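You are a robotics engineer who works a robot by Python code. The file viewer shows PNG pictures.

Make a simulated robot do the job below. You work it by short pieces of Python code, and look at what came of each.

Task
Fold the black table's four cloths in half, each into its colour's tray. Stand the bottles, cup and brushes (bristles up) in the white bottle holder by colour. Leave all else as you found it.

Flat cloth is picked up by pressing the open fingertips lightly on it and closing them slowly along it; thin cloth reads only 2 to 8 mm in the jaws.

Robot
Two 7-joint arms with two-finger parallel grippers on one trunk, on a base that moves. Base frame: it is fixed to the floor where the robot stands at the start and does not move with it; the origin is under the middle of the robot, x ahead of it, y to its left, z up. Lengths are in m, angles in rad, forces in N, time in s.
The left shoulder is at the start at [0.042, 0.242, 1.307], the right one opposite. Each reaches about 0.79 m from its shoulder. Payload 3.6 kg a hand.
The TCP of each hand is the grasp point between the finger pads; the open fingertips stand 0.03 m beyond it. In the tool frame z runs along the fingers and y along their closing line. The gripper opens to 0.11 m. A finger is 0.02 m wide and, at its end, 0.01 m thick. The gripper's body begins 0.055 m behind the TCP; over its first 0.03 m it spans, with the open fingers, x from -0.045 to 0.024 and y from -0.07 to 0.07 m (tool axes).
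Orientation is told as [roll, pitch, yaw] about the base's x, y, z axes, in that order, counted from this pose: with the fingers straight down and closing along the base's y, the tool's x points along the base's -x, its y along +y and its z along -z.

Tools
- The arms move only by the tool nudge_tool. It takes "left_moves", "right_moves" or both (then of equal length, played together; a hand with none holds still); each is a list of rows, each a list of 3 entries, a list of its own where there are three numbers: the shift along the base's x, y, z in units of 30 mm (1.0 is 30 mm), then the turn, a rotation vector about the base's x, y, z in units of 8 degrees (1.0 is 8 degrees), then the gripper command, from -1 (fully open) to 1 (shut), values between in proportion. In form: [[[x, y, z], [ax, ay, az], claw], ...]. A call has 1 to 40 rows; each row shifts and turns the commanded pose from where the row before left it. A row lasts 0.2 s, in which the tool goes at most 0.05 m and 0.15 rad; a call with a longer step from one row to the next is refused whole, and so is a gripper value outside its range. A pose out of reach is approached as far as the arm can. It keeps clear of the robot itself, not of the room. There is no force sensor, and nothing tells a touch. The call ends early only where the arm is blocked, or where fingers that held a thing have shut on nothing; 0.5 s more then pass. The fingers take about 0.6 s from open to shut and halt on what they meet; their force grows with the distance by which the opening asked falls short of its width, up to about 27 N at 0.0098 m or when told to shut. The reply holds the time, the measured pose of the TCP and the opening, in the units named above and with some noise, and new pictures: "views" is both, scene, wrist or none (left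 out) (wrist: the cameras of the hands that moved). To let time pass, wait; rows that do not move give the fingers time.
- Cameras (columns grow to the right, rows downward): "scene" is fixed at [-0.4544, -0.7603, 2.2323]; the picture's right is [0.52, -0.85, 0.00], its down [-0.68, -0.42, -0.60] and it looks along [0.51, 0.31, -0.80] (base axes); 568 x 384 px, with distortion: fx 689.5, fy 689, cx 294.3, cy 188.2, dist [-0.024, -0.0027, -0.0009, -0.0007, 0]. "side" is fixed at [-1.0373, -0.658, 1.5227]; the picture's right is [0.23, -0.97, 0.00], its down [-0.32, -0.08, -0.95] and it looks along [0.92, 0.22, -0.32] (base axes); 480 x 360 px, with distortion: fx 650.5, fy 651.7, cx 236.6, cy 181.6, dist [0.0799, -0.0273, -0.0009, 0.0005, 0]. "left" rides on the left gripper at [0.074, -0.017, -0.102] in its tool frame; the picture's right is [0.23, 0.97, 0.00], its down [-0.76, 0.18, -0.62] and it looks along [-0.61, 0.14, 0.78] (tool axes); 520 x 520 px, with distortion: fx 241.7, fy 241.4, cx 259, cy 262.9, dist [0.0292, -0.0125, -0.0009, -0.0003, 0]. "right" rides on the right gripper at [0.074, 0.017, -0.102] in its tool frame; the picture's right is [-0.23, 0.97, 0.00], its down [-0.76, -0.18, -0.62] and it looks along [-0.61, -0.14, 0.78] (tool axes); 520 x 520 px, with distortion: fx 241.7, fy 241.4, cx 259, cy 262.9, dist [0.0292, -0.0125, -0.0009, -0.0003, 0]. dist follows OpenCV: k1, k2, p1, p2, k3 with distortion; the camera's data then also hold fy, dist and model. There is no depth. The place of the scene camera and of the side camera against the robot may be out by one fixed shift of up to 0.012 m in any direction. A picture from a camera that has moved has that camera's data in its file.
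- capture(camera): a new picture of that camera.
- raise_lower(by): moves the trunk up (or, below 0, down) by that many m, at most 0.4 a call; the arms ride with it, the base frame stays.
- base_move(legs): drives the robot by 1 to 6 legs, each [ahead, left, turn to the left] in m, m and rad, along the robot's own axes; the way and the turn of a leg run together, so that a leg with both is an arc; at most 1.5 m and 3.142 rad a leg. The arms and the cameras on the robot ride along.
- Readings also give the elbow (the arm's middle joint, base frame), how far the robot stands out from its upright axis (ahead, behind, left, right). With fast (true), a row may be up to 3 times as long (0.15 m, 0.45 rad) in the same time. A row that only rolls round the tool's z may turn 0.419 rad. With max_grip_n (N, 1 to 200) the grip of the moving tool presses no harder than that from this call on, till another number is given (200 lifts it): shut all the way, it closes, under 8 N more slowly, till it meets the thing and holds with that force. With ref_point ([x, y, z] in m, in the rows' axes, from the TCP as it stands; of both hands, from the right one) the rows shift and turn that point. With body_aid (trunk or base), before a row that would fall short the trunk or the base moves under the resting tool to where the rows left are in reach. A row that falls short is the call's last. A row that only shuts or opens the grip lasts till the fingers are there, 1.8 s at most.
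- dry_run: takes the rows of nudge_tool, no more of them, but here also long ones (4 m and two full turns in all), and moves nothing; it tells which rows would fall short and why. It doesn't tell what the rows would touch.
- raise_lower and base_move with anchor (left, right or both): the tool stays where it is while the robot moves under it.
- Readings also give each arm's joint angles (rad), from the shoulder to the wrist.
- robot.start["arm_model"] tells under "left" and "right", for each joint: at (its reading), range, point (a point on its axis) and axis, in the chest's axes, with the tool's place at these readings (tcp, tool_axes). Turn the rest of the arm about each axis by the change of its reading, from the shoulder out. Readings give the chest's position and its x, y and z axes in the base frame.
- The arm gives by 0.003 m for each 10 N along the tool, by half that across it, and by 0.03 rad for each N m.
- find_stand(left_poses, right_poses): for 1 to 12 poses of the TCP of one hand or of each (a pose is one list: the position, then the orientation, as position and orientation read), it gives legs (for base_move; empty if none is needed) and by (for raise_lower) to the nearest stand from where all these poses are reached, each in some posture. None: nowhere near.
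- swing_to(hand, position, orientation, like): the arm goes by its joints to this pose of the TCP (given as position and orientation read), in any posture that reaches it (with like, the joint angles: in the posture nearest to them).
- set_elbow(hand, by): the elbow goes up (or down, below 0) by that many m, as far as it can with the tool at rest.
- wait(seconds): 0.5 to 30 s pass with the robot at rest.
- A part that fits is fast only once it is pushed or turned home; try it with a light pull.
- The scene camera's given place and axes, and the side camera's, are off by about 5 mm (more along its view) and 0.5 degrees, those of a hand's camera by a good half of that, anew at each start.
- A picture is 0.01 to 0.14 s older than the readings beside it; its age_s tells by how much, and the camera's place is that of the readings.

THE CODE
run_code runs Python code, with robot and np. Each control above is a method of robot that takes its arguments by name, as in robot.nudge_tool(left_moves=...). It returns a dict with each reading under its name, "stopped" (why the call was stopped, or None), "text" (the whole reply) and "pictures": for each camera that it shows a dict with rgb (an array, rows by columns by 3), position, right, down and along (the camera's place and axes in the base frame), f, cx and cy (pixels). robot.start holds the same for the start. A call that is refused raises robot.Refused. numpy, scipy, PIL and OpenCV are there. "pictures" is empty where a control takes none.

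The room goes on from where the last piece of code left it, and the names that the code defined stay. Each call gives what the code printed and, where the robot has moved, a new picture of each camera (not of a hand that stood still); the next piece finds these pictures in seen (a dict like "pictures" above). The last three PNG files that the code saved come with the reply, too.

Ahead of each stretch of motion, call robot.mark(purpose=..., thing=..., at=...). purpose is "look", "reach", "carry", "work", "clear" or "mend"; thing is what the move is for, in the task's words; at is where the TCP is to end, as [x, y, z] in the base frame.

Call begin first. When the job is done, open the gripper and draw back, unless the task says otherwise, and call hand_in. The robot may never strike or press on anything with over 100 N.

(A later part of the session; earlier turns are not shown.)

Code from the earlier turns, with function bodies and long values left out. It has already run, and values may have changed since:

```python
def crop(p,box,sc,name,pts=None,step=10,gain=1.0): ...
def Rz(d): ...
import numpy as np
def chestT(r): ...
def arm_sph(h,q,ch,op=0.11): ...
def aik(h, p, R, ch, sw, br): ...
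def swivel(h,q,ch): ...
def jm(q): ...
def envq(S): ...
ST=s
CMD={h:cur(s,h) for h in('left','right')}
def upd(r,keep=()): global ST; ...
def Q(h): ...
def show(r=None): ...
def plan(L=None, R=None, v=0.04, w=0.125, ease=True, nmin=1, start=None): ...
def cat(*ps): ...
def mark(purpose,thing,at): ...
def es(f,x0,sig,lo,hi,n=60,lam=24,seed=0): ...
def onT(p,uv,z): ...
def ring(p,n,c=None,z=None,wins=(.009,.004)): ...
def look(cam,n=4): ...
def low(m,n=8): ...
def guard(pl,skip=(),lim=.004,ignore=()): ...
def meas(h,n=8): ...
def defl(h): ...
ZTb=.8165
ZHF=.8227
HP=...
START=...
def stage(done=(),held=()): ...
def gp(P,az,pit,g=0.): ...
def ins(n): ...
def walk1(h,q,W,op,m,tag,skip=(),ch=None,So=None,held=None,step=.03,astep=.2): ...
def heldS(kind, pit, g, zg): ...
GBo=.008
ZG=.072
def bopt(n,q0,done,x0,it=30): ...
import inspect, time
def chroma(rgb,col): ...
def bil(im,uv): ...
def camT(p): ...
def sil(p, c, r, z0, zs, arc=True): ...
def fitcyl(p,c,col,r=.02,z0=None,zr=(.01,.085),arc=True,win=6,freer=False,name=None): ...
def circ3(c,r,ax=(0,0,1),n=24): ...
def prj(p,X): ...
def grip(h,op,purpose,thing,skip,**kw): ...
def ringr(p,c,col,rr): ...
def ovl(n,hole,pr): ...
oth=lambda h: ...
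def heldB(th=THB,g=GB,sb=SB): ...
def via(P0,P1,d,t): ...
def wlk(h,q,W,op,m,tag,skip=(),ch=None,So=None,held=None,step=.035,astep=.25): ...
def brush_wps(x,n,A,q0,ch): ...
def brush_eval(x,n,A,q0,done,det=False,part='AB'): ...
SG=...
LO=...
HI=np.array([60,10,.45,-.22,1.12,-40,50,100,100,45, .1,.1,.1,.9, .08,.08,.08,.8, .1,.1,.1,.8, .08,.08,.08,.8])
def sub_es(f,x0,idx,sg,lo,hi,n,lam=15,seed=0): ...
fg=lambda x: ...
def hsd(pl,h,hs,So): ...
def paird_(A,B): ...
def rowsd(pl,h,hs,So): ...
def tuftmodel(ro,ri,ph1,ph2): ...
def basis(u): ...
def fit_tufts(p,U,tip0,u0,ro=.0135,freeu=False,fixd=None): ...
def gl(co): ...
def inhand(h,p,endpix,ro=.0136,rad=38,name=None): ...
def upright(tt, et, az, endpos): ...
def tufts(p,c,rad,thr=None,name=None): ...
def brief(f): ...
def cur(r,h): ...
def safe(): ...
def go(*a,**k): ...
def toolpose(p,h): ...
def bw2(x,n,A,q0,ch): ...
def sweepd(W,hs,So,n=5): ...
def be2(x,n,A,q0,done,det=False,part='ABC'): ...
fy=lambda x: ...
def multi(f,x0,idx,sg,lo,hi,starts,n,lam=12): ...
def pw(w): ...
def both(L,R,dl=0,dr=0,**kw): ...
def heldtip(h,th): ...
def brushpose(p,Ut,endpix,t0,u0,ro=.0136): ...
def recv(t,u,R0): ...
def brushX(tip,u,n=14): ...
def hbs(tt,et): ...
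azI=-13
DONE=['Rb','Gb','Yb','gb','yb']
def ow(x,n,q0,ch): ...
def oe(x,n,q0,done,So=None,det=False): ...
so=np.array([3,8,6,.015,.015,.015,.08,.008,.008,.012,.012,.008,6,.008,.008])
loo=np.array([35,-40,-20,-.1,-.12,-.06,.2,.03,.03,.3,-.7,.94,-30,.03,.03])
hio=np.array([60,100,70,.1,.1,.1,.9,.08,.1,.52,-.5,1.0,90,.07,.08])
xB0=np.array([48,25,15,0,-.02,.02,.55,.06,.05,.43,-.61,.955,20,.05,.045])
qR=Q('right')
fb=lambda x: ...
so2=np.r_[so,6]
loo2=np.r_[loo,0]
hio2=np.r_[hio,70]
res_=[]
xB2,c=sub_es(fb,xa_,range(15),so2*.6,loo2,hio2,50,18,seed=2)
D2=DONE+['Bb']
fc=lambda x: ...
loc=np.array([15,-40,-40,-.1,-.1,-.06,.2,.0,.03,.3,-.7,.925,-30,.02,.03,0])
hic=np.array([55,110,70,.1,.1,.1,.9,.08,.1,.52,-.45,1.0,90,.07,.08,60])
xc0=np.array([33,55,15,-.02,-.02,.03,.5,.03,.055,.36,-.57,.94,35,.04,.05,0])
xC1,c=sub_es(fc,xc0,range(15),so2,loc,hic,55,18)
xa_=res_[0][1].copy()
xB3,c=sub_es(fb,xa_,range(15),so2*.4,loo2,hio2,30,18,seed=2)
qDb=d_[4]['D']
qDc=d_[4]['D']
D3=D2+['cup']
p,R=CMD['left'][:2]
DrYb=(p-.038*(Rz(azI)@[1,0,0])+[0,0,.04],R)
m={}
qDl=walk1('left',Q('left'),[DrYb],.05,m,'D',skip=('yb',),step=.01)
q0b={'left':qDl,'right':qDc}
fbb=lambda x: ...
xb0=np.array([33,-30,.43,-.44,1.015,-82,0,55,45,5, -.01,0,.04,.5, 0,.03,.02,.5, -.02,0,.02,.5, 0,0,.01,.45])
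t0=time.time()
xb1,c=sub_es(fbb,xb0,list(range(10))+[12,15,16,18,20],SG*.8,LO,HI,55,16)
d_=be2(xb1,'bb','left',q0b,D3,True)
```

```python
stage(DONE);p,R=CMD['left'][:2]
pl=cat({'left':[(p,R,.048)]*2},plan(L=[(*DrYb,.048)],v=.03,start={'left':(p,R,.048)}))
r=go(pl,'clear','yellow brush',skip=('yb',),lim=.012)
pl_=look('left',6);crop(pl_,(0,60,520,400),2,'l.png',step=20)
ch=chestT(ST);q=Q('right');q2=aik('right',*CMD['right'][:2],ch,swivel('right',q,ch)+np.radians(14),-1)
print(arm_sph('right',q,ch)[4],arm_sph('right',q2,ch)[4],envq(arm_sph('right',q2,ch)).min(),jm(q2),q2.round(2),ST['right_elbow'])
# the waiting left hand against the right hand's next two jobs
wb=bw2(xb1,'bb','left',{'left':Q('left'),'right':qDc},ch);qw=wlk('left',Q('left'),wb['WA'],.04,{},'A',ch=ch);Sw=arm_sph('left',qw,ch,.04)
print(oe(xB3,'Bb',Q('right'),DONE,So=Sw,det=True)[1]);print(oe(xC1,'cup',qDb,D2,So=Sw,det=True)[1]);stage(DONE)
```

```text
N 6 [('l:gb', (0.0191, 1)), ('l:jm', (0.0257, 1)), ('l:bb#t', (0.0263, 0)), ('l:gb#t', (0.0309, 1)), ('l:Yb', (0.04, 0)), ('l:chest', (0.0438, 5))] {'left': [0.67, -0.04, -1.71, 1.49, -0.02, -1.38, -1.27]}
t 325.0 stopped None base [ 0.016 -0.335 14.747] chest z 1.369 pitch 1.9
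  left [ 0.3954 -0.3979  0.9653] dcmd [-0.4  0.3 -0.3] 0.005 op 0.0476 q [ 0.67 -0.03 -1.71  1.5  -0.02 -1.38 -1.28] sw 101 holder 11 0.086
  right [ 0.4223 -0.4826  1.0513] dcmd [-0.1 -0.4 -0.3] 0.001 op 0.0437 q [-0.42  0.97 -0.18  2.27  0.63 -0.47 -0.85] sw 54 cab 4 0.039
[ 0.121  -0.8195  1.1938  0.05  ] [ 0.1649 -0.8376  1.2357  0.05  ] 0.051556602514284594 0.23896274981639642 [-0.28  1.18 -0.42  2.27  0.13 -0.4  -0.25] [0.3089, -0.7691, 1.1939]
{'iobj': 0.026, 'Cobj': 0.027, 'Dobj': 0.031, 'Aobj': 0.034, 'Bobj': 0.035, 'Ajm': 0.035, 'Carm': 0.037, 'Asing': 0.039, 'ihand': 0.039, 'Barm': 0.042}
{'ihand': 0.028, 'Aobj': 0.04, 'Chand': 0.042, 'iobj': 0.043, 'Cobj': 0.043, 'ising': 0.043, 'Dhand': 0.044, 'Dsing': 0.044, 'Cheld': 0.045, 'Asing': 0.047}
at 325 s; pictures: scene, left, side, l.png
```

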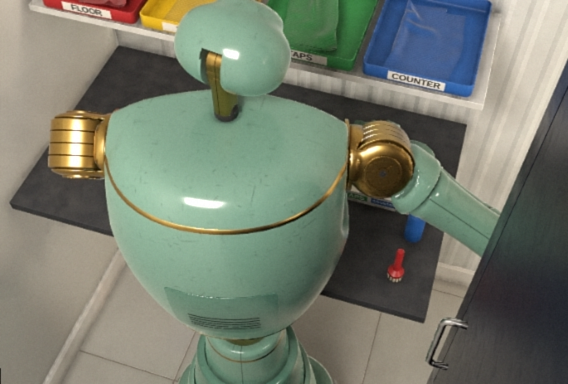

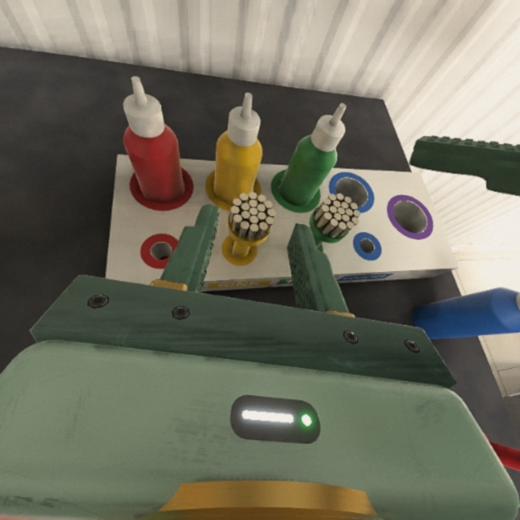

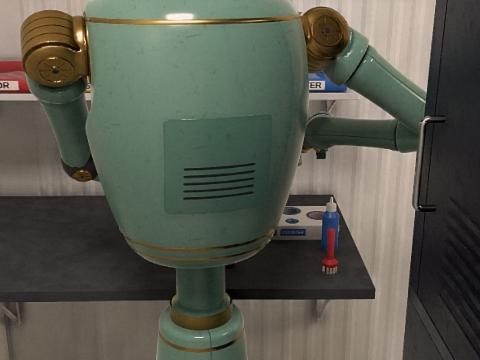

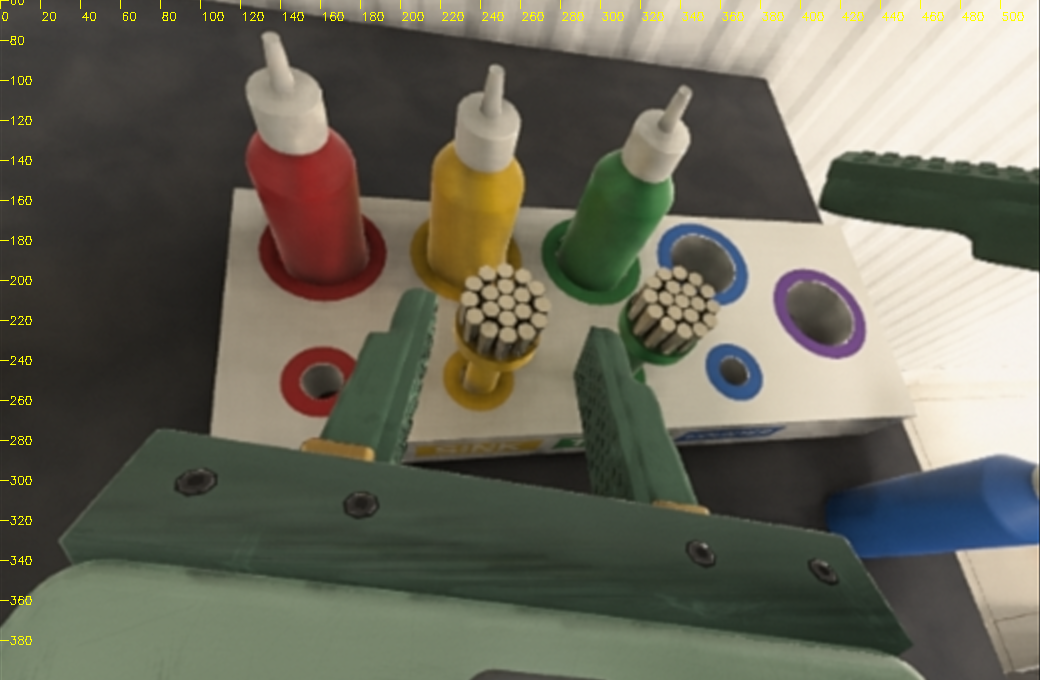

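```python
safe();wB=ow(xB3,'Bb',Q('right'),chestT(ST))
mark('reach','blue bottle',wB['G'][0]);r=robot.set_elbow(hand='right',by=.042);upd(r,keep=('left','right'));show()
x_=xB3.copy();x_[15]=0;d_=oe(x_,'Bb',Q('right'),DONE,det=True);print(d_[:4]);wB=d_[5];stage(DONE)
pl=both([(*P,.04) for P in wb['WA']],[(*P,.062) for P in wB['WA']],v=.035,w=.135)
for h in pl:print(h,[np.round(x[0],3).tolist() for x in pl[h]])
guard(pl)
```

```text
t 326.0 stopped None base [ 0.016 -0.335 14.747] chest z 1.369 pitch 2.0
  left [ 0.3958 -0.3983  0.9649] dcmd [-0.1 -0.1 -0.7] 0.005 op 0.0476 q [ 0.67 -0.04 -1.71  1.5  -0.03 -1.38 -1.28] sw 101 holder 11 0.086
  right [ 0.4222 -0.4827  1.0511] dcmd [-0.2 -0.5 -0.5] 0.005 op 0.0437 q [-0.3   1.16 -0.4   2.27  0.13 -0.4  -0.27] sw 67 shelf 38 0.053
(np.float64(-0.009013856348552646), {'iobj': 0.026, 'Cobj': 0.027, 'Dobj': 0.031, 'Aobj': 0.033, 'Bobj': 0.035, 'Ajm': 0.036, 'Carm': 0.037, 'ihand': 0.039, 'Asing': 0.039, 'Barm': 0.04}, np.float64(0.654), np.float64(2.78))
left [[0.388, -0.39, 0.972], [0.375, -0.372, 0.983], [0.361, -0.351, 0.989], [0.35, -0.329, 0.99], [0.342, -0.308, 0.984], [0.337, -0.29, 0.974], [0.335, -0.282, 0.968], [0.335, -0.282, 0.968], [0.335, -0.282, 0.968], [0.335, -0.282, 0.968], [0.335, -0.282, 0.968], [0.335, -0.282, 0.968], [0.335, -0.282, 0.968]]
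right [[0.41, -0.492, 1.042], [0.388, -0.512, 1.023], [0.363, -0.534, 1.001], [0.341, -0.554, 0.983], [0.324, -0.573, 0.967], [0.31, -0.589, 0.955], [0.301, -0.603, 0.947], [0.296, -0.615, 0.942], [0.295, -0.624, 0.941], [0.298, -0.632, 0.942], [0.303, -0.638, 0.944], [0.31, -0.642, 0.948], [0.314, -0.643, 0.951]]
N 13 [('r:jm', (0.0184, 12)), ('l:bb#t', (0.0238, 5)), ('r:rb#t', (0.0249, 7)), ('r:Bb', (0.0268, 12)), ('r:Bb#c', (0.0285, 12)), ('l:chest', (0.0308, 2))] {'left': [0.91, 0.34, -1.65, 1.92, 0.93, -1.44, -1.88], 'right': [-0.71, 1.21, -0.45, 2.33, -0.02, -1.3, -0.97]}
at 326 s; pictures: scene, side
```

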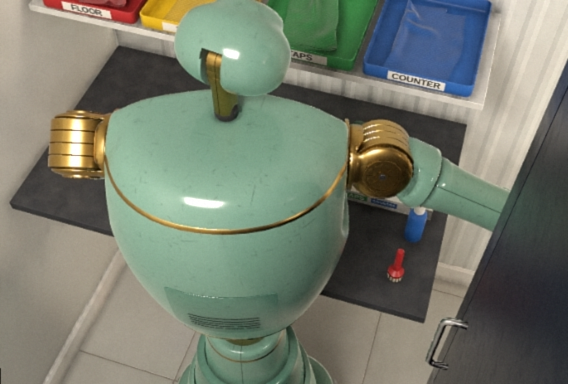

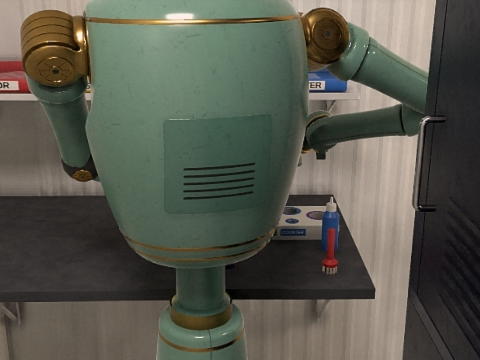

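```python
r=go(pl,'reach','blue bottle',lim=.015)
pr=look('right',8);print(defl('right'))
X=np.vstack([circ3([*START['Bb'],ZTb+z],r_) for z,r_ in ((0,.0208),(.09,.0208),(.122,.012))])
crop(pr,(180,110,340,270),5.5,'r.png',pts=prj(pr,X),gain=1.3)
for n in 'BPb':print(n,HP[n],ring(pr,n))
```

```text
N 13 [('r:jm', (0.0184, 12)), ('l:bb#t', (0.0238, 5)), ('r:rb#t', (0.0249, 7)), ('r:Bb', (0.0268, 12)), ('r:Bb#c', (0.0285, 12)), ('l:chest', (0.0308, 2))] {'left': [0.91, 0.34, -1.65, 1.92, 0.93, -1.44, -1.88], 'right': [-0.71, 1.21, -0.45, 2.33, -0.02, -1.3, -0.97]}
t 329.0 stopped None base [ 0.016 -0.335 14.747] chest z 1.369 pitch 1.9
  left [ 0.3352 -0.2814  0.968 ] dcmd [0.  0.4 0. ] 0.005 op 0.0398 q [ 0.93  0.34 -1.67  1.92  0.94 -1.43 -1.86] sw 97 shelf 55 0.086
  right [ 0.3137 -0.6439  0.9506] dcmd [-0.4 -0.9 -0.3] 0.003 op 0.0605 q [-0.72  1.2  -0.44  2.33 -0.03 -1.3  -0.97] sw 70 cab 4 0.036
(array([-0.2857, -0.8701, -0.2842]), array([-1.5892, -0.9053, -2.627 ]))
B (0.5234, -0.5606) (array([ 0.5226, -0.5596,  0.857 ]), np.float64(0.031066742975434467), 72)
P (0.4877, -0.636) (array([ 0.4892, -0.6346,  0.857 ]), np.float64(0.03325599870678569), 72)
b (0.4488, -0.5603) (array([ 0.4479, -0.5603,  0.857 ]), np.float64(0.018217128926131598), 72)
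at 329 s; pictures: scene, right, left, side, r.png
```

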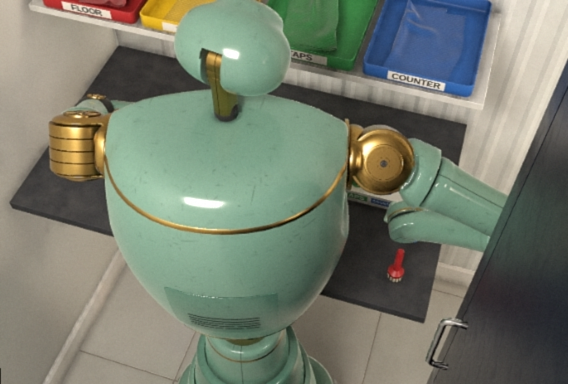

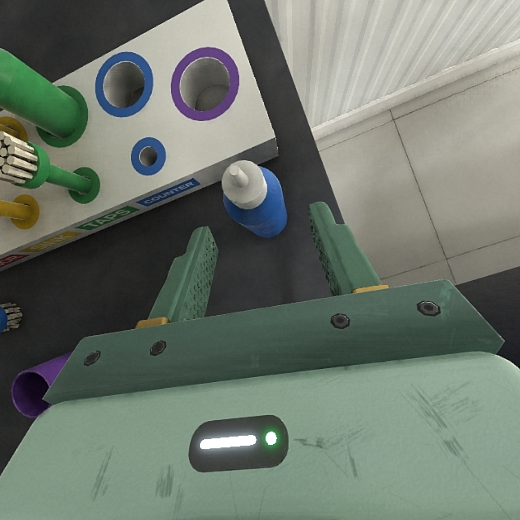

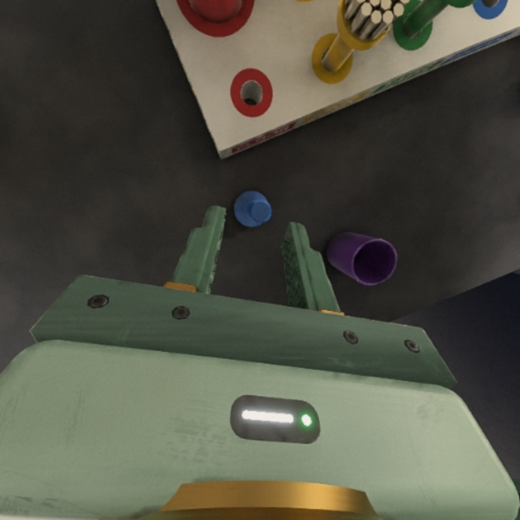

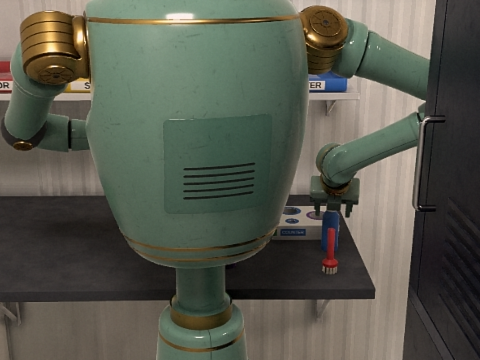

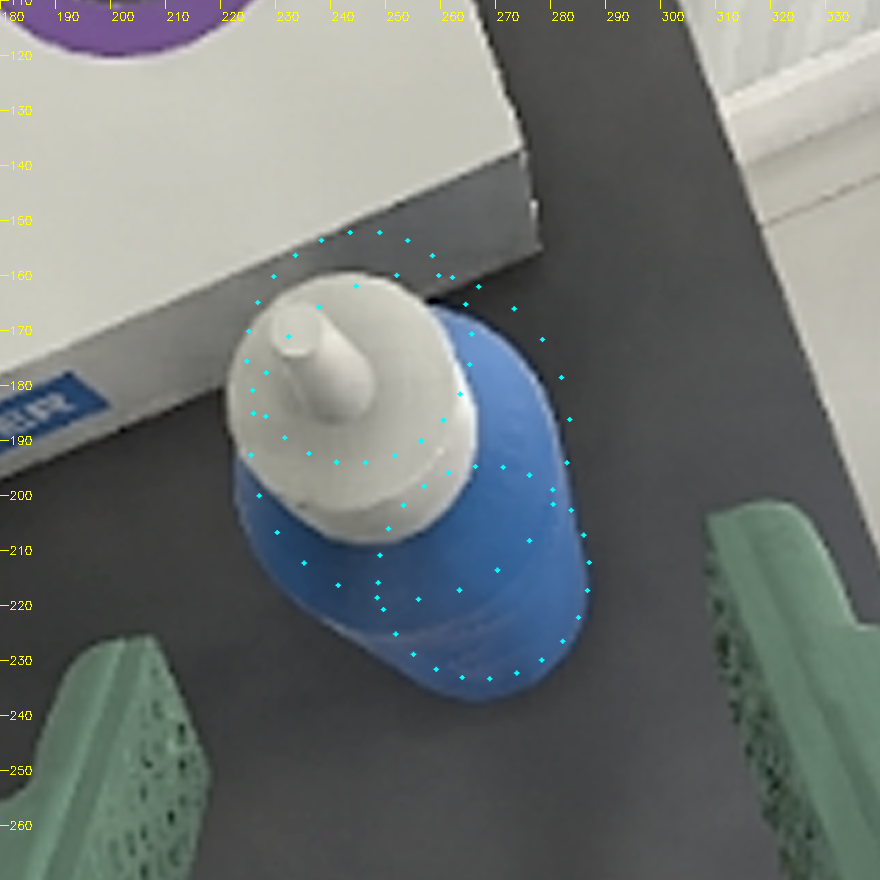

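```python
c1=np.ravel(onT(pr,(242.8,181.2),ZTb+.122))[:2];c2=fitcyl(pr,c1,'B',r=.0208,zr=(.005,.06));print(c1,c2)
START['Bb']=tuple(map(float,(c1+c2[0])/2 if np.linalg.norm(c1-c2[0])<.003 else c1));print(START['Bb'])
pit,az0,az1=x_[:3];stage(DONE);G=gp(np.r_[START['Bb'],ZTb+ZG],az0,pit,GBo)
pl=plan(R=[(*G,.06)],v=.024)
r=go(pl,'reach','blue bottle',skip=('Bb',),lim=.015)
pr=look('right',6);X=np.vstack([circ3([*START['Bb'],ZTb+z],r_) for z,r_ in ((0,.0208),(.09,.0208),(.122,.012))])
crop(pr,(180,160,340,320),5,'r.png',pts=prj(pr,X),gain=1.3)
```

```text
[ 0.3596 -0.6473] (array([ 0.3596, -0.6479]), 0.0208, 0.28, 41)
(0.35961462853851167, -0.6475987903277315)
N 5 [('r:jm', (0.0214, 0)), ('r:rb#t', (0.0231, 4)), ('r:cab', (0.0337, 2)), ('r:holder', (0.0344, 4)), ('r:ik', (0.0499, 2)), ('r:rb', (0.0742, 4))] {'right': [-0.49, 1.06, -0.54, 2.07, -0.03, -1.12, -1.14]}
t 330.4 stopped None base [ 0.016 -0.335 14.747] chest z 1.369 pitch 1.9
  left [ 0.3352 -0.2813  0.968 ] dcmd [0.  0.5 0. ] 0.005 op 0.0398 q [ 0.93  0.34 -1.67  1.92  0.94 -1.43 -1.86] sw 97 shelf 55 0.086
  right [ 0.3545 -0.6467  0.8936] dcmd [-0.1  0.2 -1.1] 0.007 op 0.0605 q [-0.48  1.06 -0.54  2.07 -0.03 -1.12 -1.14] sw 64 holder 12 0.034
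at 330 s; pictures: scene, right, side, r.png
```

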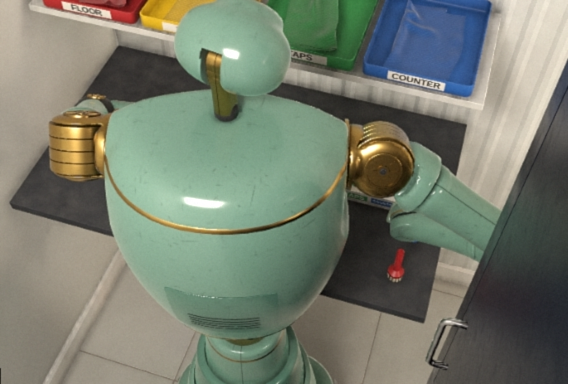

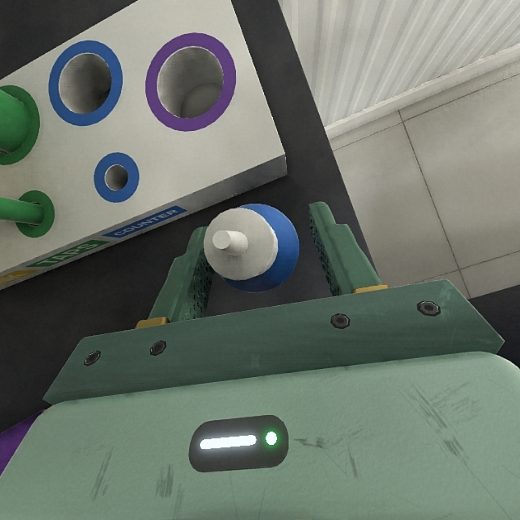

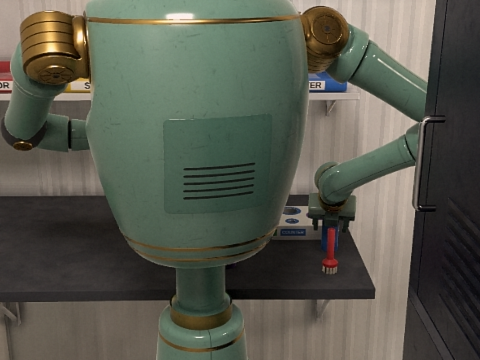

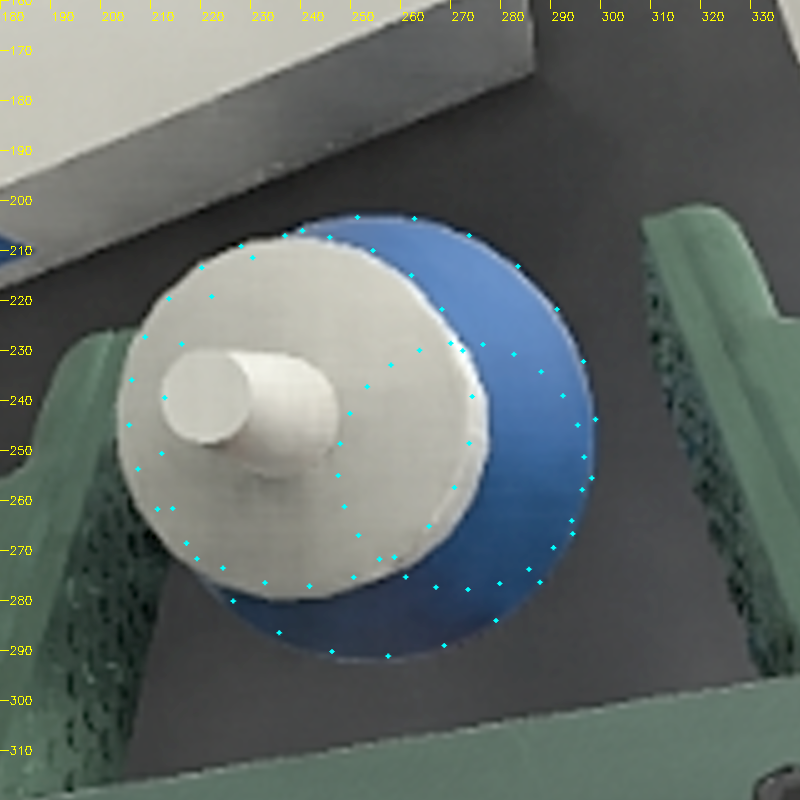

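```python
rg0={n:ring(pr,n) for n in 'BPb'};print(rg0)
r=grip('right',0,'reach','blue bottle',('Bb',),max_grip_n=12)
pr=look('right',6);crop(pr,(180,160,340,320),5,'r0.png',pts=prj(pr,X),gain=1.3)
P,R=meas('right');bt=R.T@(np.r_[START['Bb'],ZTb]-P);ut=R.T@[0,0,1.];print('bottom in tool',(bt*1000).round(1),ut.round(3))
HP['B']=(.5232,-.56)
stage(DONE,['Bb']);ch=chestT(ST);wB=ow(x_,'Bb',Q('right'),ch);hs=heldS('bottle',pit,GBo,ZG)
s=np.r_[START['Bb'],ZTb+ZG];e=np.r_[HP['B'],ZHF+ZG]
WC=[gp(s+[.006,.003,.042],az0+1,pit,GBo),gp([.444,-.597,.949],4,pit,GBo),gp(e+[0,0,.043],az1,pit,GBo)]
pl=plan(R=[(*P_,0) for P_ in WC],v=.032)
print([np.round(x[0]+x[1]@bt,3).tolist() for x in pl['right']])
m={};wlk('right',Q('right'),pl['right'],.042,m,'C',held=hs,ch=ch,step=.015);print(low(m,6));guard(pl)
```

```text
{'B': (array([ 0.5218, -0.5604,  0.857 ]), np.float64(0.030926239145416368), 72), 'P': (array([ 0.4884, -0.6349,  0.857 ]), np.float64(0.033178728708831144), 72), 'b': (array([ 0.4475, -0.5608,  0.857 ]), np.float64(0.01814787419722561), 72)}
N 1 [('r:rb#t', (0.0231, 0)), ('r:cab', (0.0357, 0)), ('r:holder', (0.038, 0)), ('r:jm', (0.0445, 0)), ('r:ik', (0.0495, 0)), ('r:rb', (0.0742, 0))] {'right': [-0.48, 1.06, -0.54, 2.07, -0.03, -1.12, -1.14]}
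t 331.7 stopped None base [ 0.016 -0.335 14.747] chest z 1.369 pitch 1.9
  left [ 0.3352 -0.2815  0.968 ] dcmd [0.1 0.3 0. ] 0.005 op 0.0398 q [ 0.93  0.34 -1.67  1.92  0.94 -1.43 -1.86] sw 97 shelf 55 0.087
  right [ 0.3543 -0.6471  0.8944] dcmd [-0.3 -0.2 -0.3] 0.006 op 0.0413 q [-0.48  1.06 -0.54  2.07 -0.03 -1.12 -1.14] sw 64 cab 4 0.036
bottom in tool [-45.2  -0.6  63.9] [ 0.629  0.006 -0.777]
[[0.36, -0.647, 0.832], [0.364, -0.645, 0.855], [0.377, -0.637, 0.866], [0.405, -0.619, 0.874], [0.436, -0.601, 0.877], [0.463, -0.587, 0.877], [0.49, -0.574, 0.874], [0.512, -0.564, 0.869], [0.523, -0.559, 0.866]]
{'Chh': 0.018, 'Cobj': 0.026, 'Carm': 0.033, 'Cheld': 0.041, 'Chand': 0.049, 'Cjm': 0.059}
N 9 [('r:jm', (0.0293, 2)), ('r:rb#t', (0.0343, 0)), ('r:Gb', (0.0388, 8)), ('r:cab', (0.0398, 0)), ('r:gb', (0.0428, 8)), ('r:shelf', (0.0438, 8))] {'right': [0.19, 1.02, -0.74, 1.85, 0.55, -0.89, -2.01]}
at 332 s; pictures: scene, right, side, r0.png
```

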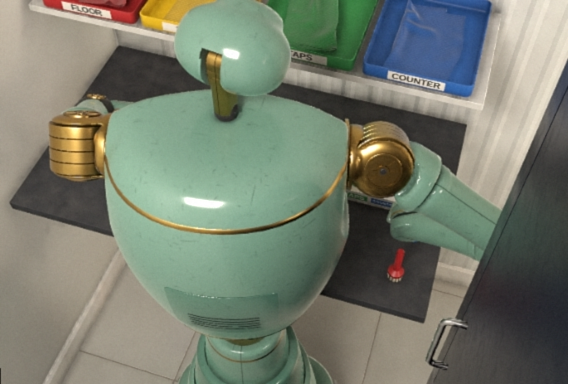

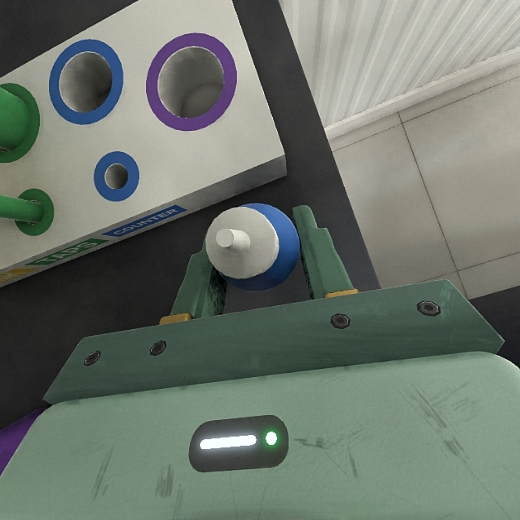

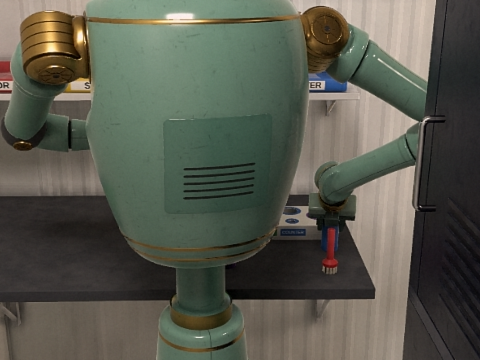

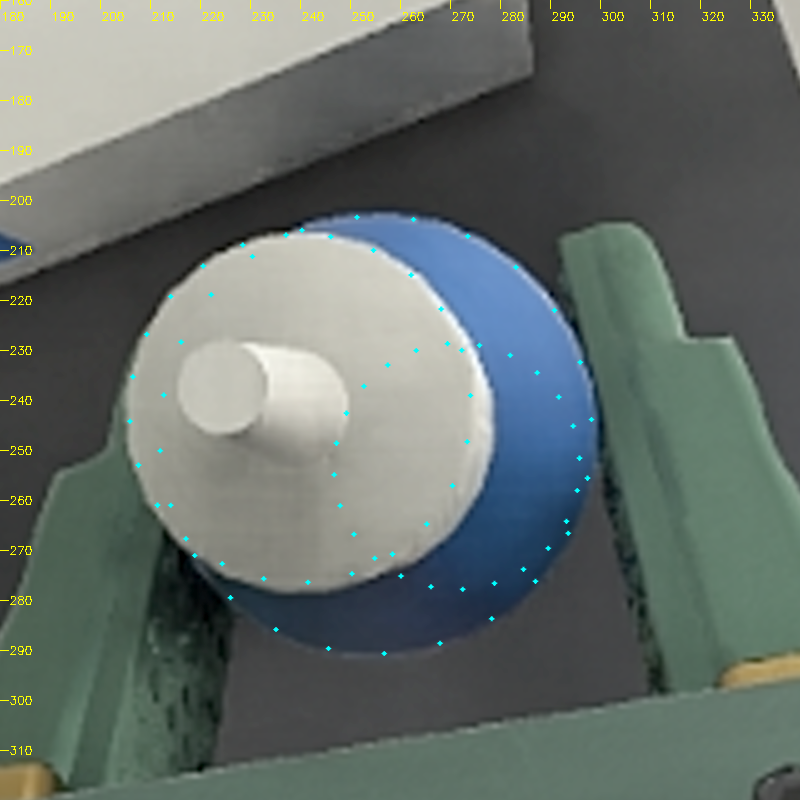

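```python
bt[1]=0;pr_b1=pr
r=go(pl,'carry','blue bottle',lim=.015)
pr=look('right',8);print(defl('right'));P,R=meas('right');bo=P+R@bt;print('bottom',bo,R@ut)
rg1={n:ring(pr,n) for n in 'Pb'};print(rg1)
X=np.vstack([circ3([*HP['B'],.857],.0311,n=36),circ3(bo+.09*(R@ut),.0208)])
crop(pr,(180,160,340,320),5,'r.png',pts=prj(pr,X),gain=1.3)
```

```text
N 9 [('r:jm', (0.0293, 2)), ('r:rb#t', (0.0343, 0)), ('r:Gb', (0.0388, 8)), ('r:cab', (0.0398, 0)), ('r:gb', (0.0428, 8)), ('r:shelf', (0.0438, 8))] {'right': [0.19, 1.02, -0.74, 1.85, 0.55, -0.89, -2.01]}
t 334.0 stopped None base [ 0.016 -0.335 14.747] chest z 1.369 pitch 1.9
  left [ 0.3353 -0.2813  0.968 ] dcmd [0.1 0.5 0. ] 0.005 op 0.0398 q [ 0.93  0.34 -1.67  1.92  0.94 -1.43 -1.86] sw 97 shelf 55 0.086
  right [ 0.5184 -0.5622  0.9435] dcmd [-0.  -0.8 -0.4] 0.002 op 0.0413 q [ 0.2   1.03 -0.76  1.85  0.55 -0.88 -1.99] sw 67 shelf 10 0.044
(array([ 0.0992, -0.4101, -0.4629]), array([-1.8017, -0.3386, -0.3181]))
bottom [ 0.5233 -0.5606  0.8654] [ 0.0019 -0.0033  1.    ]
{'P': None, 'b': None}
at 334 s; pictures: scene, right, side, r.png
```

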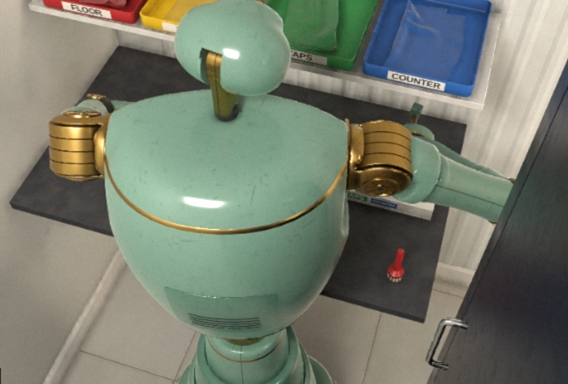

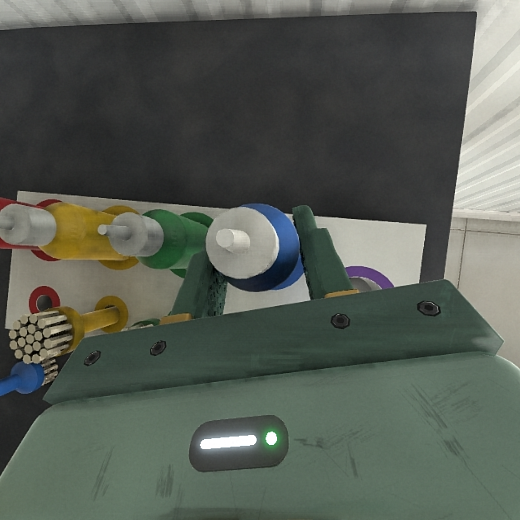

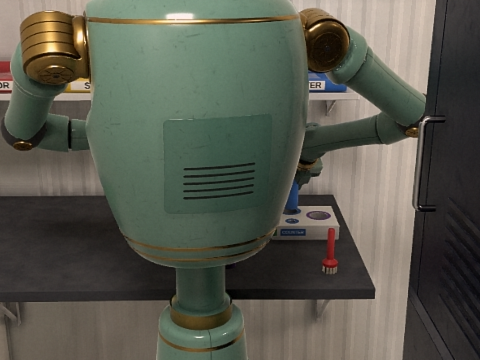

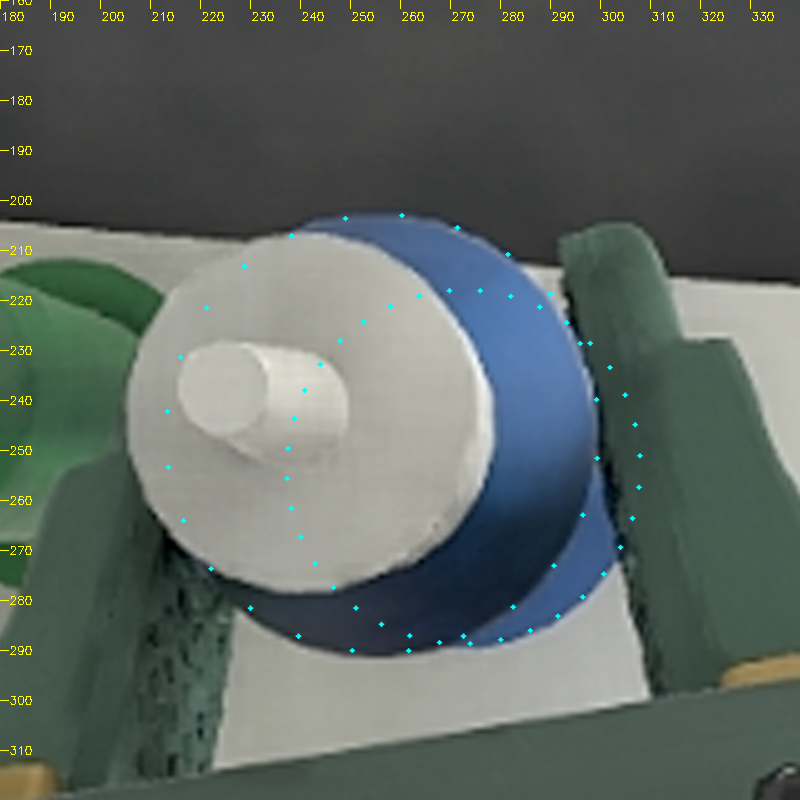

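```python
def arcres(p,c,r,col,angs):
    C=chroma(p['rgb'],col);out=[]
    for t in np.radians(angs):
        rs=np.arange(r-.0035,r+.0035,.0001);Uv=prj(p,np.c_[c[0]+rs*np.cos(t),c[1]+rs*np.sin(t),np.full(len(rs),.857)]);s=bil(C,Uv);hi,lo=s[:8].mean(),s[-8:].mean();g=np.maximum(-np.gradient(s),0)
        if hi-lo>25 and abs(lo)<22:out.append((t,g**2@rs/(g**2).sum()-r))
    return out
HP['P']=(.4895,-.635);obs=[]
for n,col,r_ in (('B','B',.0311),('P','P',.0333),('G','G',.0311)):
    c=HP[n] if n!='G' else (HP['B'][0]-.0005,HP['B'][1]+.075)
    o=arcres(pr,c,r_,col,np.arange(0,360,10));print(n,[(round(np.degrees(t)),round(d*1000,1)) for t,d in o]);obs+=o
A_=np.array([[np.cos(t),np.sin(t)] for t,d in obs]);print('shift mm',np.linalg.lstsq(A_,np.array([d for t,d in obs]),rcond=None)[0]*1000)
X=np.vstack([circ3([*HP['P'],.857],.0333,n=36),circ3([HP['B'][0]-.0005,HP['B'][1]+.075,.857],.0311,n=36)])
crop(pr,(150,190,420,310),4,'r.png',pts=prj(pr,X),gain=1.3)
```

```text
B [(180, np.float64(0.8)), (190, np.float64(1.1)), (200, np.float64(0.7)), (210, np.float64(0.6)), (220, np.float64(0.6)), (230, np.float64(0.6)), (240, np.float64(0.5)), (250, np.float64(-0.8)), (320, np.float64(-2.3)), (330, np.float64(-0.2)), (340, np.float64(2.2))]
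P [(0, np.float64(-1.5)), (10, np.float64(-1.7)), (20, np.float64(-1.7)), (310, np.float64(-1.0)), (320, np.float64(-1.1)), (330, np.float64(-1.4)), (340, np.float64(-1.6)), (350, np.float64(-1.7))]
G [(0, np.float64(-0.6)), (10, np.float64(-0.8)), (20, np.float64(-0.8)), (30, np.float64(-0.4)), (170, np.float64(0.2)), (330, np.float64(-0.0)), (340, np.float64(-0.3)), (350, np.float64(-0.4))]
shift mm [-0.8579  0.1846]
at 334 s; pictures: r.png
```

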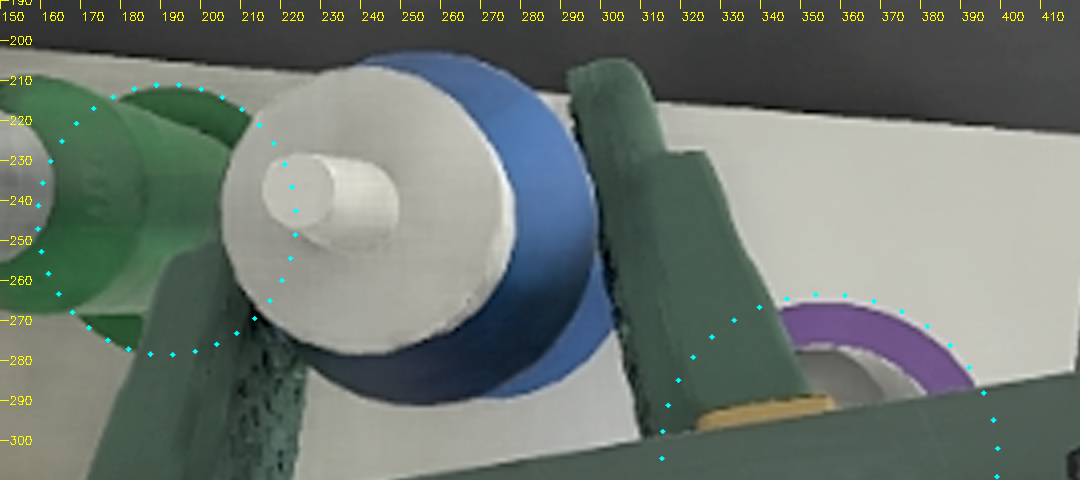

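```python
p0,R0_=CMD['right'][:2];cor=np.array([-.0009,.0005,0]);dz=ZHF+.0004-bo[2]
pl=plan(R=[(p0+cor+[0,0,-.003],R0_,0),(p0+cor+[0,0,dz],R0_,0)],v=.011)
r=go(pl,'carry','blue bottle',lim=.01)
pr=look('right',6);print(defl('right'));crop(pr,(180,160,340,320),5,'r.png',gain=1.3)
```

```text
N 6 [('r:holder', (0.0165, 5)), ('r:gb', (0.0178, 5)), ('r:Gb', (0.0379, 5)), ('r:gb#t', (0.0392, 5)), ('r:Gb#c', (0.0412, 5)), ('r:Gb#t', (0.0469, 4))] {'right': [0.19, 0.95, -0.79, 1.72, 0.45, -0.78, -2.02]}
t 335.6 stopped None base [ 0.016 -0.335 14.747] chest z 1.369 pitch 2.0
  left [ 0.3353 -0.2812  0.968 ] dcmd [0.2 0.6 0. ] 0.005 op 0.0398 q [ 0.93  0.34 -1.67  1.93  0.94 -1.43 -1.86] sw 97 shelf 55 0.087
  right [ 0.5168 -0.5615  0.9006] dcmd [-0.7 -0.5 -1.1] 0.002 op 0.0413 q [ 0.17  0.94 -0.76  1.72  0.45 -0.78 -2.04] sw 64 holder 11 0.016
(array([-0.154 , -0.2997, -1.0037]), array([-1.4915,  0.1648, -0.7184]))
at 336 s; pictures: scene, right, side, r.png
```

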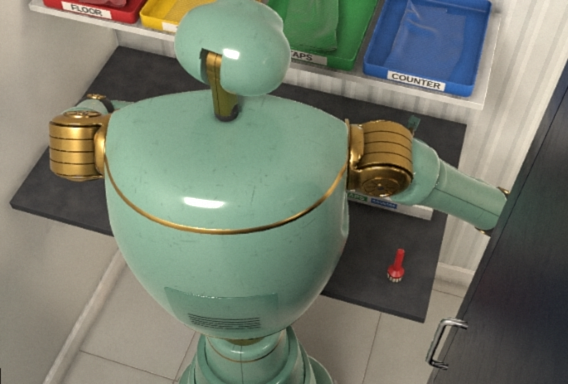

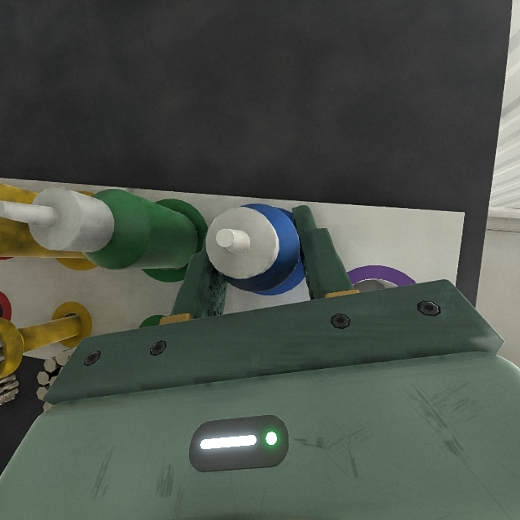

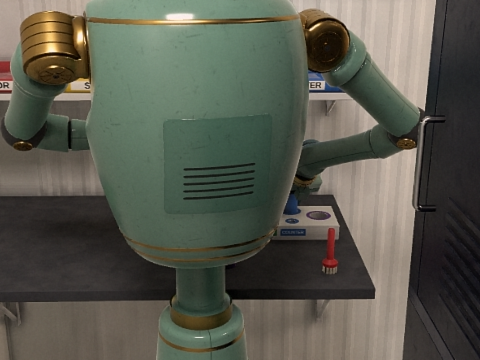

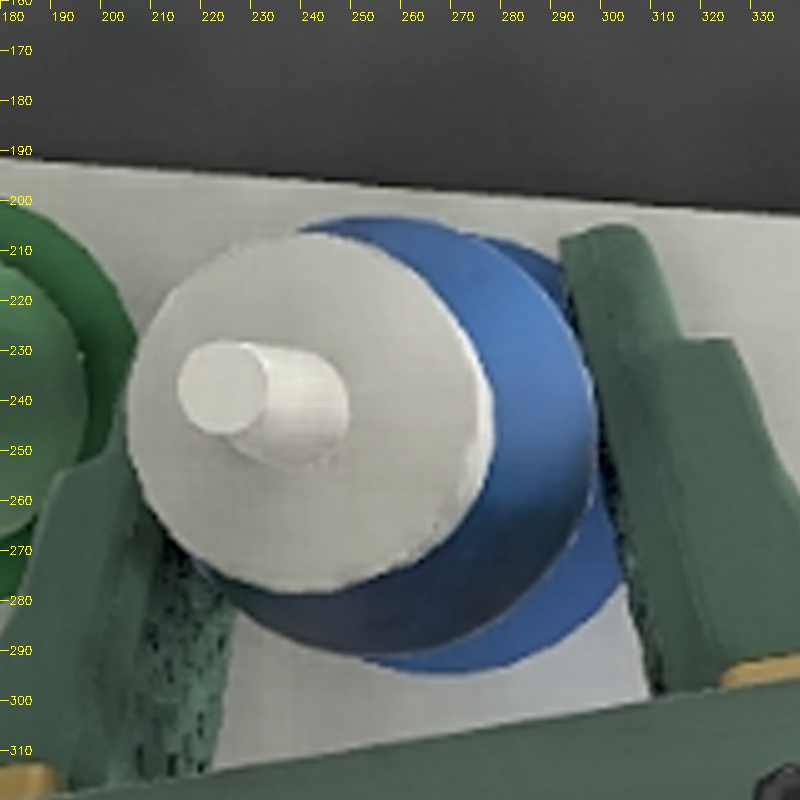

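```python
DONE=['Rb','Gb','Yb','gb','yb','Bb'];HP['B']=(.5226,-.56);stage(DONE)
p,R=CMD['right'][:2];Dr=(p-.068*(Rz(az1)@[1,0,0])+[0,0,.04],R)
pl=cat({'right':[(p,R,.055)]*2},plan(R=[(*Dr,.058)],v=.033,start={'right':(p,R,.055)}))
r=go(pl,'clear','blue bottle',skip=('Bb',),lim=.012)
pr=look('right',8);pl_=look('left',8)
rP=ring(pr,'P');print(rP,ring(pr,'b'))
print('hole radius',ringr(pr_b1,rg0['P'][0],'P',(.02,.03)))
X=np.vstack([circ3([*START['cup'],ZTb+z],r_) for z,r_ in ((0,.0228),(.066,.0228))])
crop(pl_,(310,210,420,310),8,'l.png',pts=prj(pl_,X),gain=1.5,step=5);crop(pr,(0,60,520,400),2,'r.png',step=20)
```

```text
N 6 [('r:Gb', (0.0111, 1)), ('r:holder', (0.0165, 1)), ('r:gb', (0.0178, 0)), ('r:Gb#c', (0.0181, 1)), ('r:Gb#t', (0.0261, 1)), ('r:gb#t', (0.0392, 1))] {'right': [-0.08, 1.14, -0.65, 2.03, 0.35, -0.86, -1.81]}
GUARD: not run
None None
hole radius (np.float64(0.02443), np.float64(0.00015))
at 336 s; pictures: l.png, r.png
```

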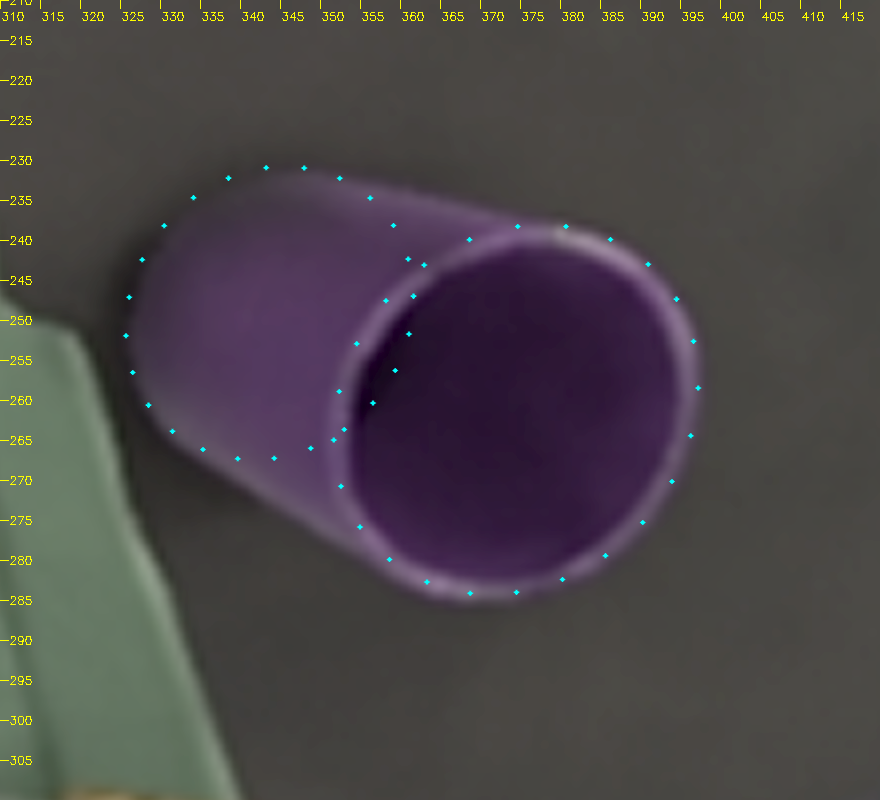

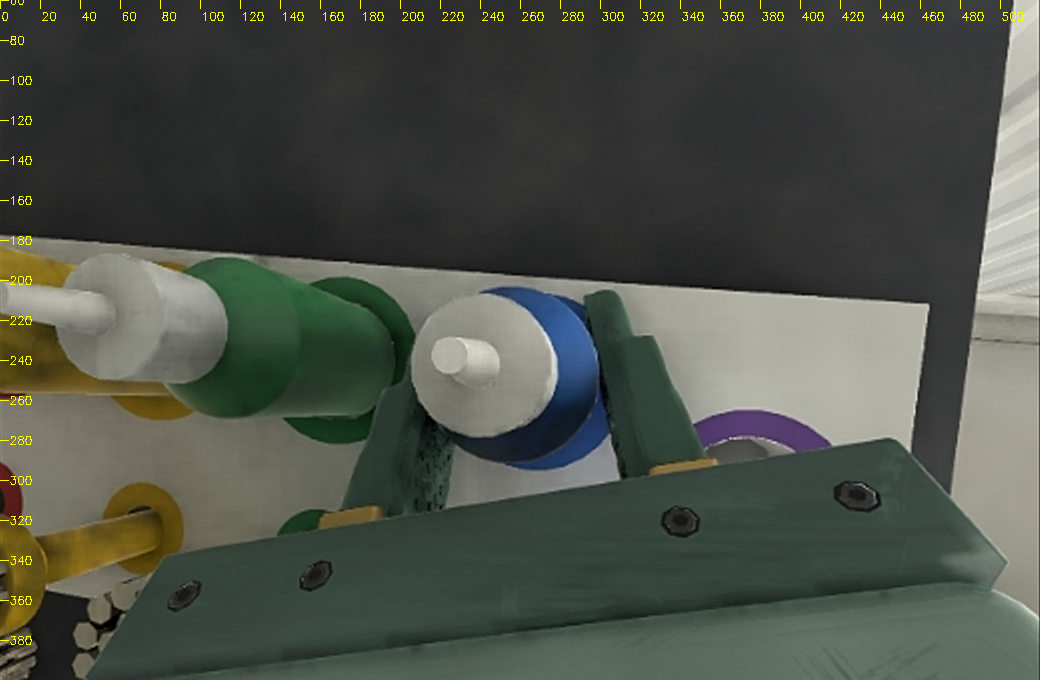

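```python
pl=cat({'right':[(p,R,.053)]*2},plan(R=[(*Dr,.056)],v=.033,start={'right':(p,R,.053)}))
r=go(pl,'clear','blue bottle',skip=('Bb',),lim=.011)
pr=look('right',8);rP=ring(pr,'P');print(rP,ring(pr,'b'));crop(pr,(0,60,520,400),2,'r.png',step=20)
if rP:HP['P']=(float(rP[0][0]),float(rP[0][1]))
START['cup']=(.2652,-.386)
Sw=arm_sph('left',Q('left'),chestT(ST),.04);qR=Q('right');fc=lambda x:oe(x,'cup',qR,DONE,So=Sw)
xC2,c=sub_es(fc,xC1,range(15),so2*.5,loc,hic,45,18);d_=oe(xC2,'cup',qR,DONE,So=Sw,det=True);print(np.round(xC2,3).tolist(),d_[:4]);print({k:(v.round(2).tolist(),round(np.degrees(swivel('right',v,chestT(ST))))) for k,v in d_[4].items()});stage(DONE);pw(d_[5])
```

```text
N 6 [('r:Gb', (0.0118, 0)), ('r:holder', (0.0165, 1)), ('r:gb', (0.0178, 0)), ('r:Gb#c', (0.0188, 0)), ('r:Gb#t', (0.0268, 0)), ('r:gb#t', (0.0392, 1))] {'right': [-0.08, 1.14, -0.65, 2.03, 0.35, -0.86, -1.81]}
t 337.5 stopped None base [ 0.016 -0.335 14.747] chest z 1.369 pitch 2.0
  left [ 0.3352 -0.2812  0.9679] dcmd [ 0.1  0.6 -0.1] 0.005 op 0.0398 q [ 0.93  0.34 -1.67  1.93  0.94 -1.43 -1.86] sw 97 shelf 55 0.087
  right [ 0.4523 -0.5814  0.9413] dcmd [-0.3 -0.2 -0.4] 0.005 op 0.0566 q [-0.08  1.14 -0.66  2.03  0.34 -0.85 -1.8 ] sw 70 holder 24 0.057
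(array([ 0.4887, -0.6352,  0.857 ]), np.float64(0.0333020316008489), 46) (array([ 0.4485, -0.5604,  0.857 ]), np.float64(0.018258643937112327), 72)
[34.803, 67.336, 22.27, 0.041, -0.055, 0.013, 0.479, 0.055, 0.033, 0.423, -0.578, 0.925, 34.111, 0.02, 0.032, 0.0] (np.float64(-0.013288457644206636), {'ihand': 0.028, 'Aobj': 0.04, 'iobj': 0.041, 'Cobj': 0.041, 'Chand': 0.041, 'Cheld': 0.043, 'Dhand': 0.044, 'iheld': 0.046, 'ising': 0.047, 'Dobj': 0.048}, np.float64(0.753), np.float64(1.9))
{'A0': ([-0.08, 1.05, -1.09, 2.27, 0.25, -0.81, -2.46], 77), 'G': ([0.04, 0.84, -1.13, 2.09, 0.33, -0.86, -2.53], 74), 'v1': ([0.02, 0.92, -1.08, 2.22, 0.38, -0.94, -2.45], 73), 'hv': ([0.05, 1.29, -0.76, 1.86, 0.6, -0.58, -2.12], 77), 'E': ([0.06, 1.17, -0.79, 1.72, 0.54, -0.52, -2.19], 72), 'D': ([-0.05, 1.29, -0.72, 1.87, 0.49, -0.54, -2.06], 76)}
c0 [ 0.452 -0.581  0.942] z [ 0.6   0.19 -0.78] x [0.74 0.23 0.63]
WA [ 0.388 -0.568  0.943] z [ 0.46  0.39 -0.8 ] x [0.6  0.53 0.6 ]
WA [ 0.24  -0.446  0.918] z [ 0.22  0.53 -0.82] x [0.32 0.76 0.57]
G [ 0.261 -0.395  0.885] z [ 0.22  0.53 -0.82] x [0.32 0.76 0.57]
WC [ 0.273 -0.411  0.918] z [ 0.25  0.51 -0.82] x [0.36 0.74 0.57]
WC [ 0.414 -0.584  0.94 ] z [ 0.47  0.32 -0.82] x [0.68 0.46 0.57]
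WC [ 0.479 -0.639  0.936] z [ 0.53  0.22 -0.82] x [0.76 0.31 0.57]
E [ 0.479 -0.639  0.891] z [ 0.53  0.22 -0.82] x [0.76 0.31 0.57]
D [ 0.461 -0.647  0.923] z [ 0.53  0.22 -0.82] x [0.76 0.31 0.57]
at 337 s; pictures: scene, right, side, r.png
```

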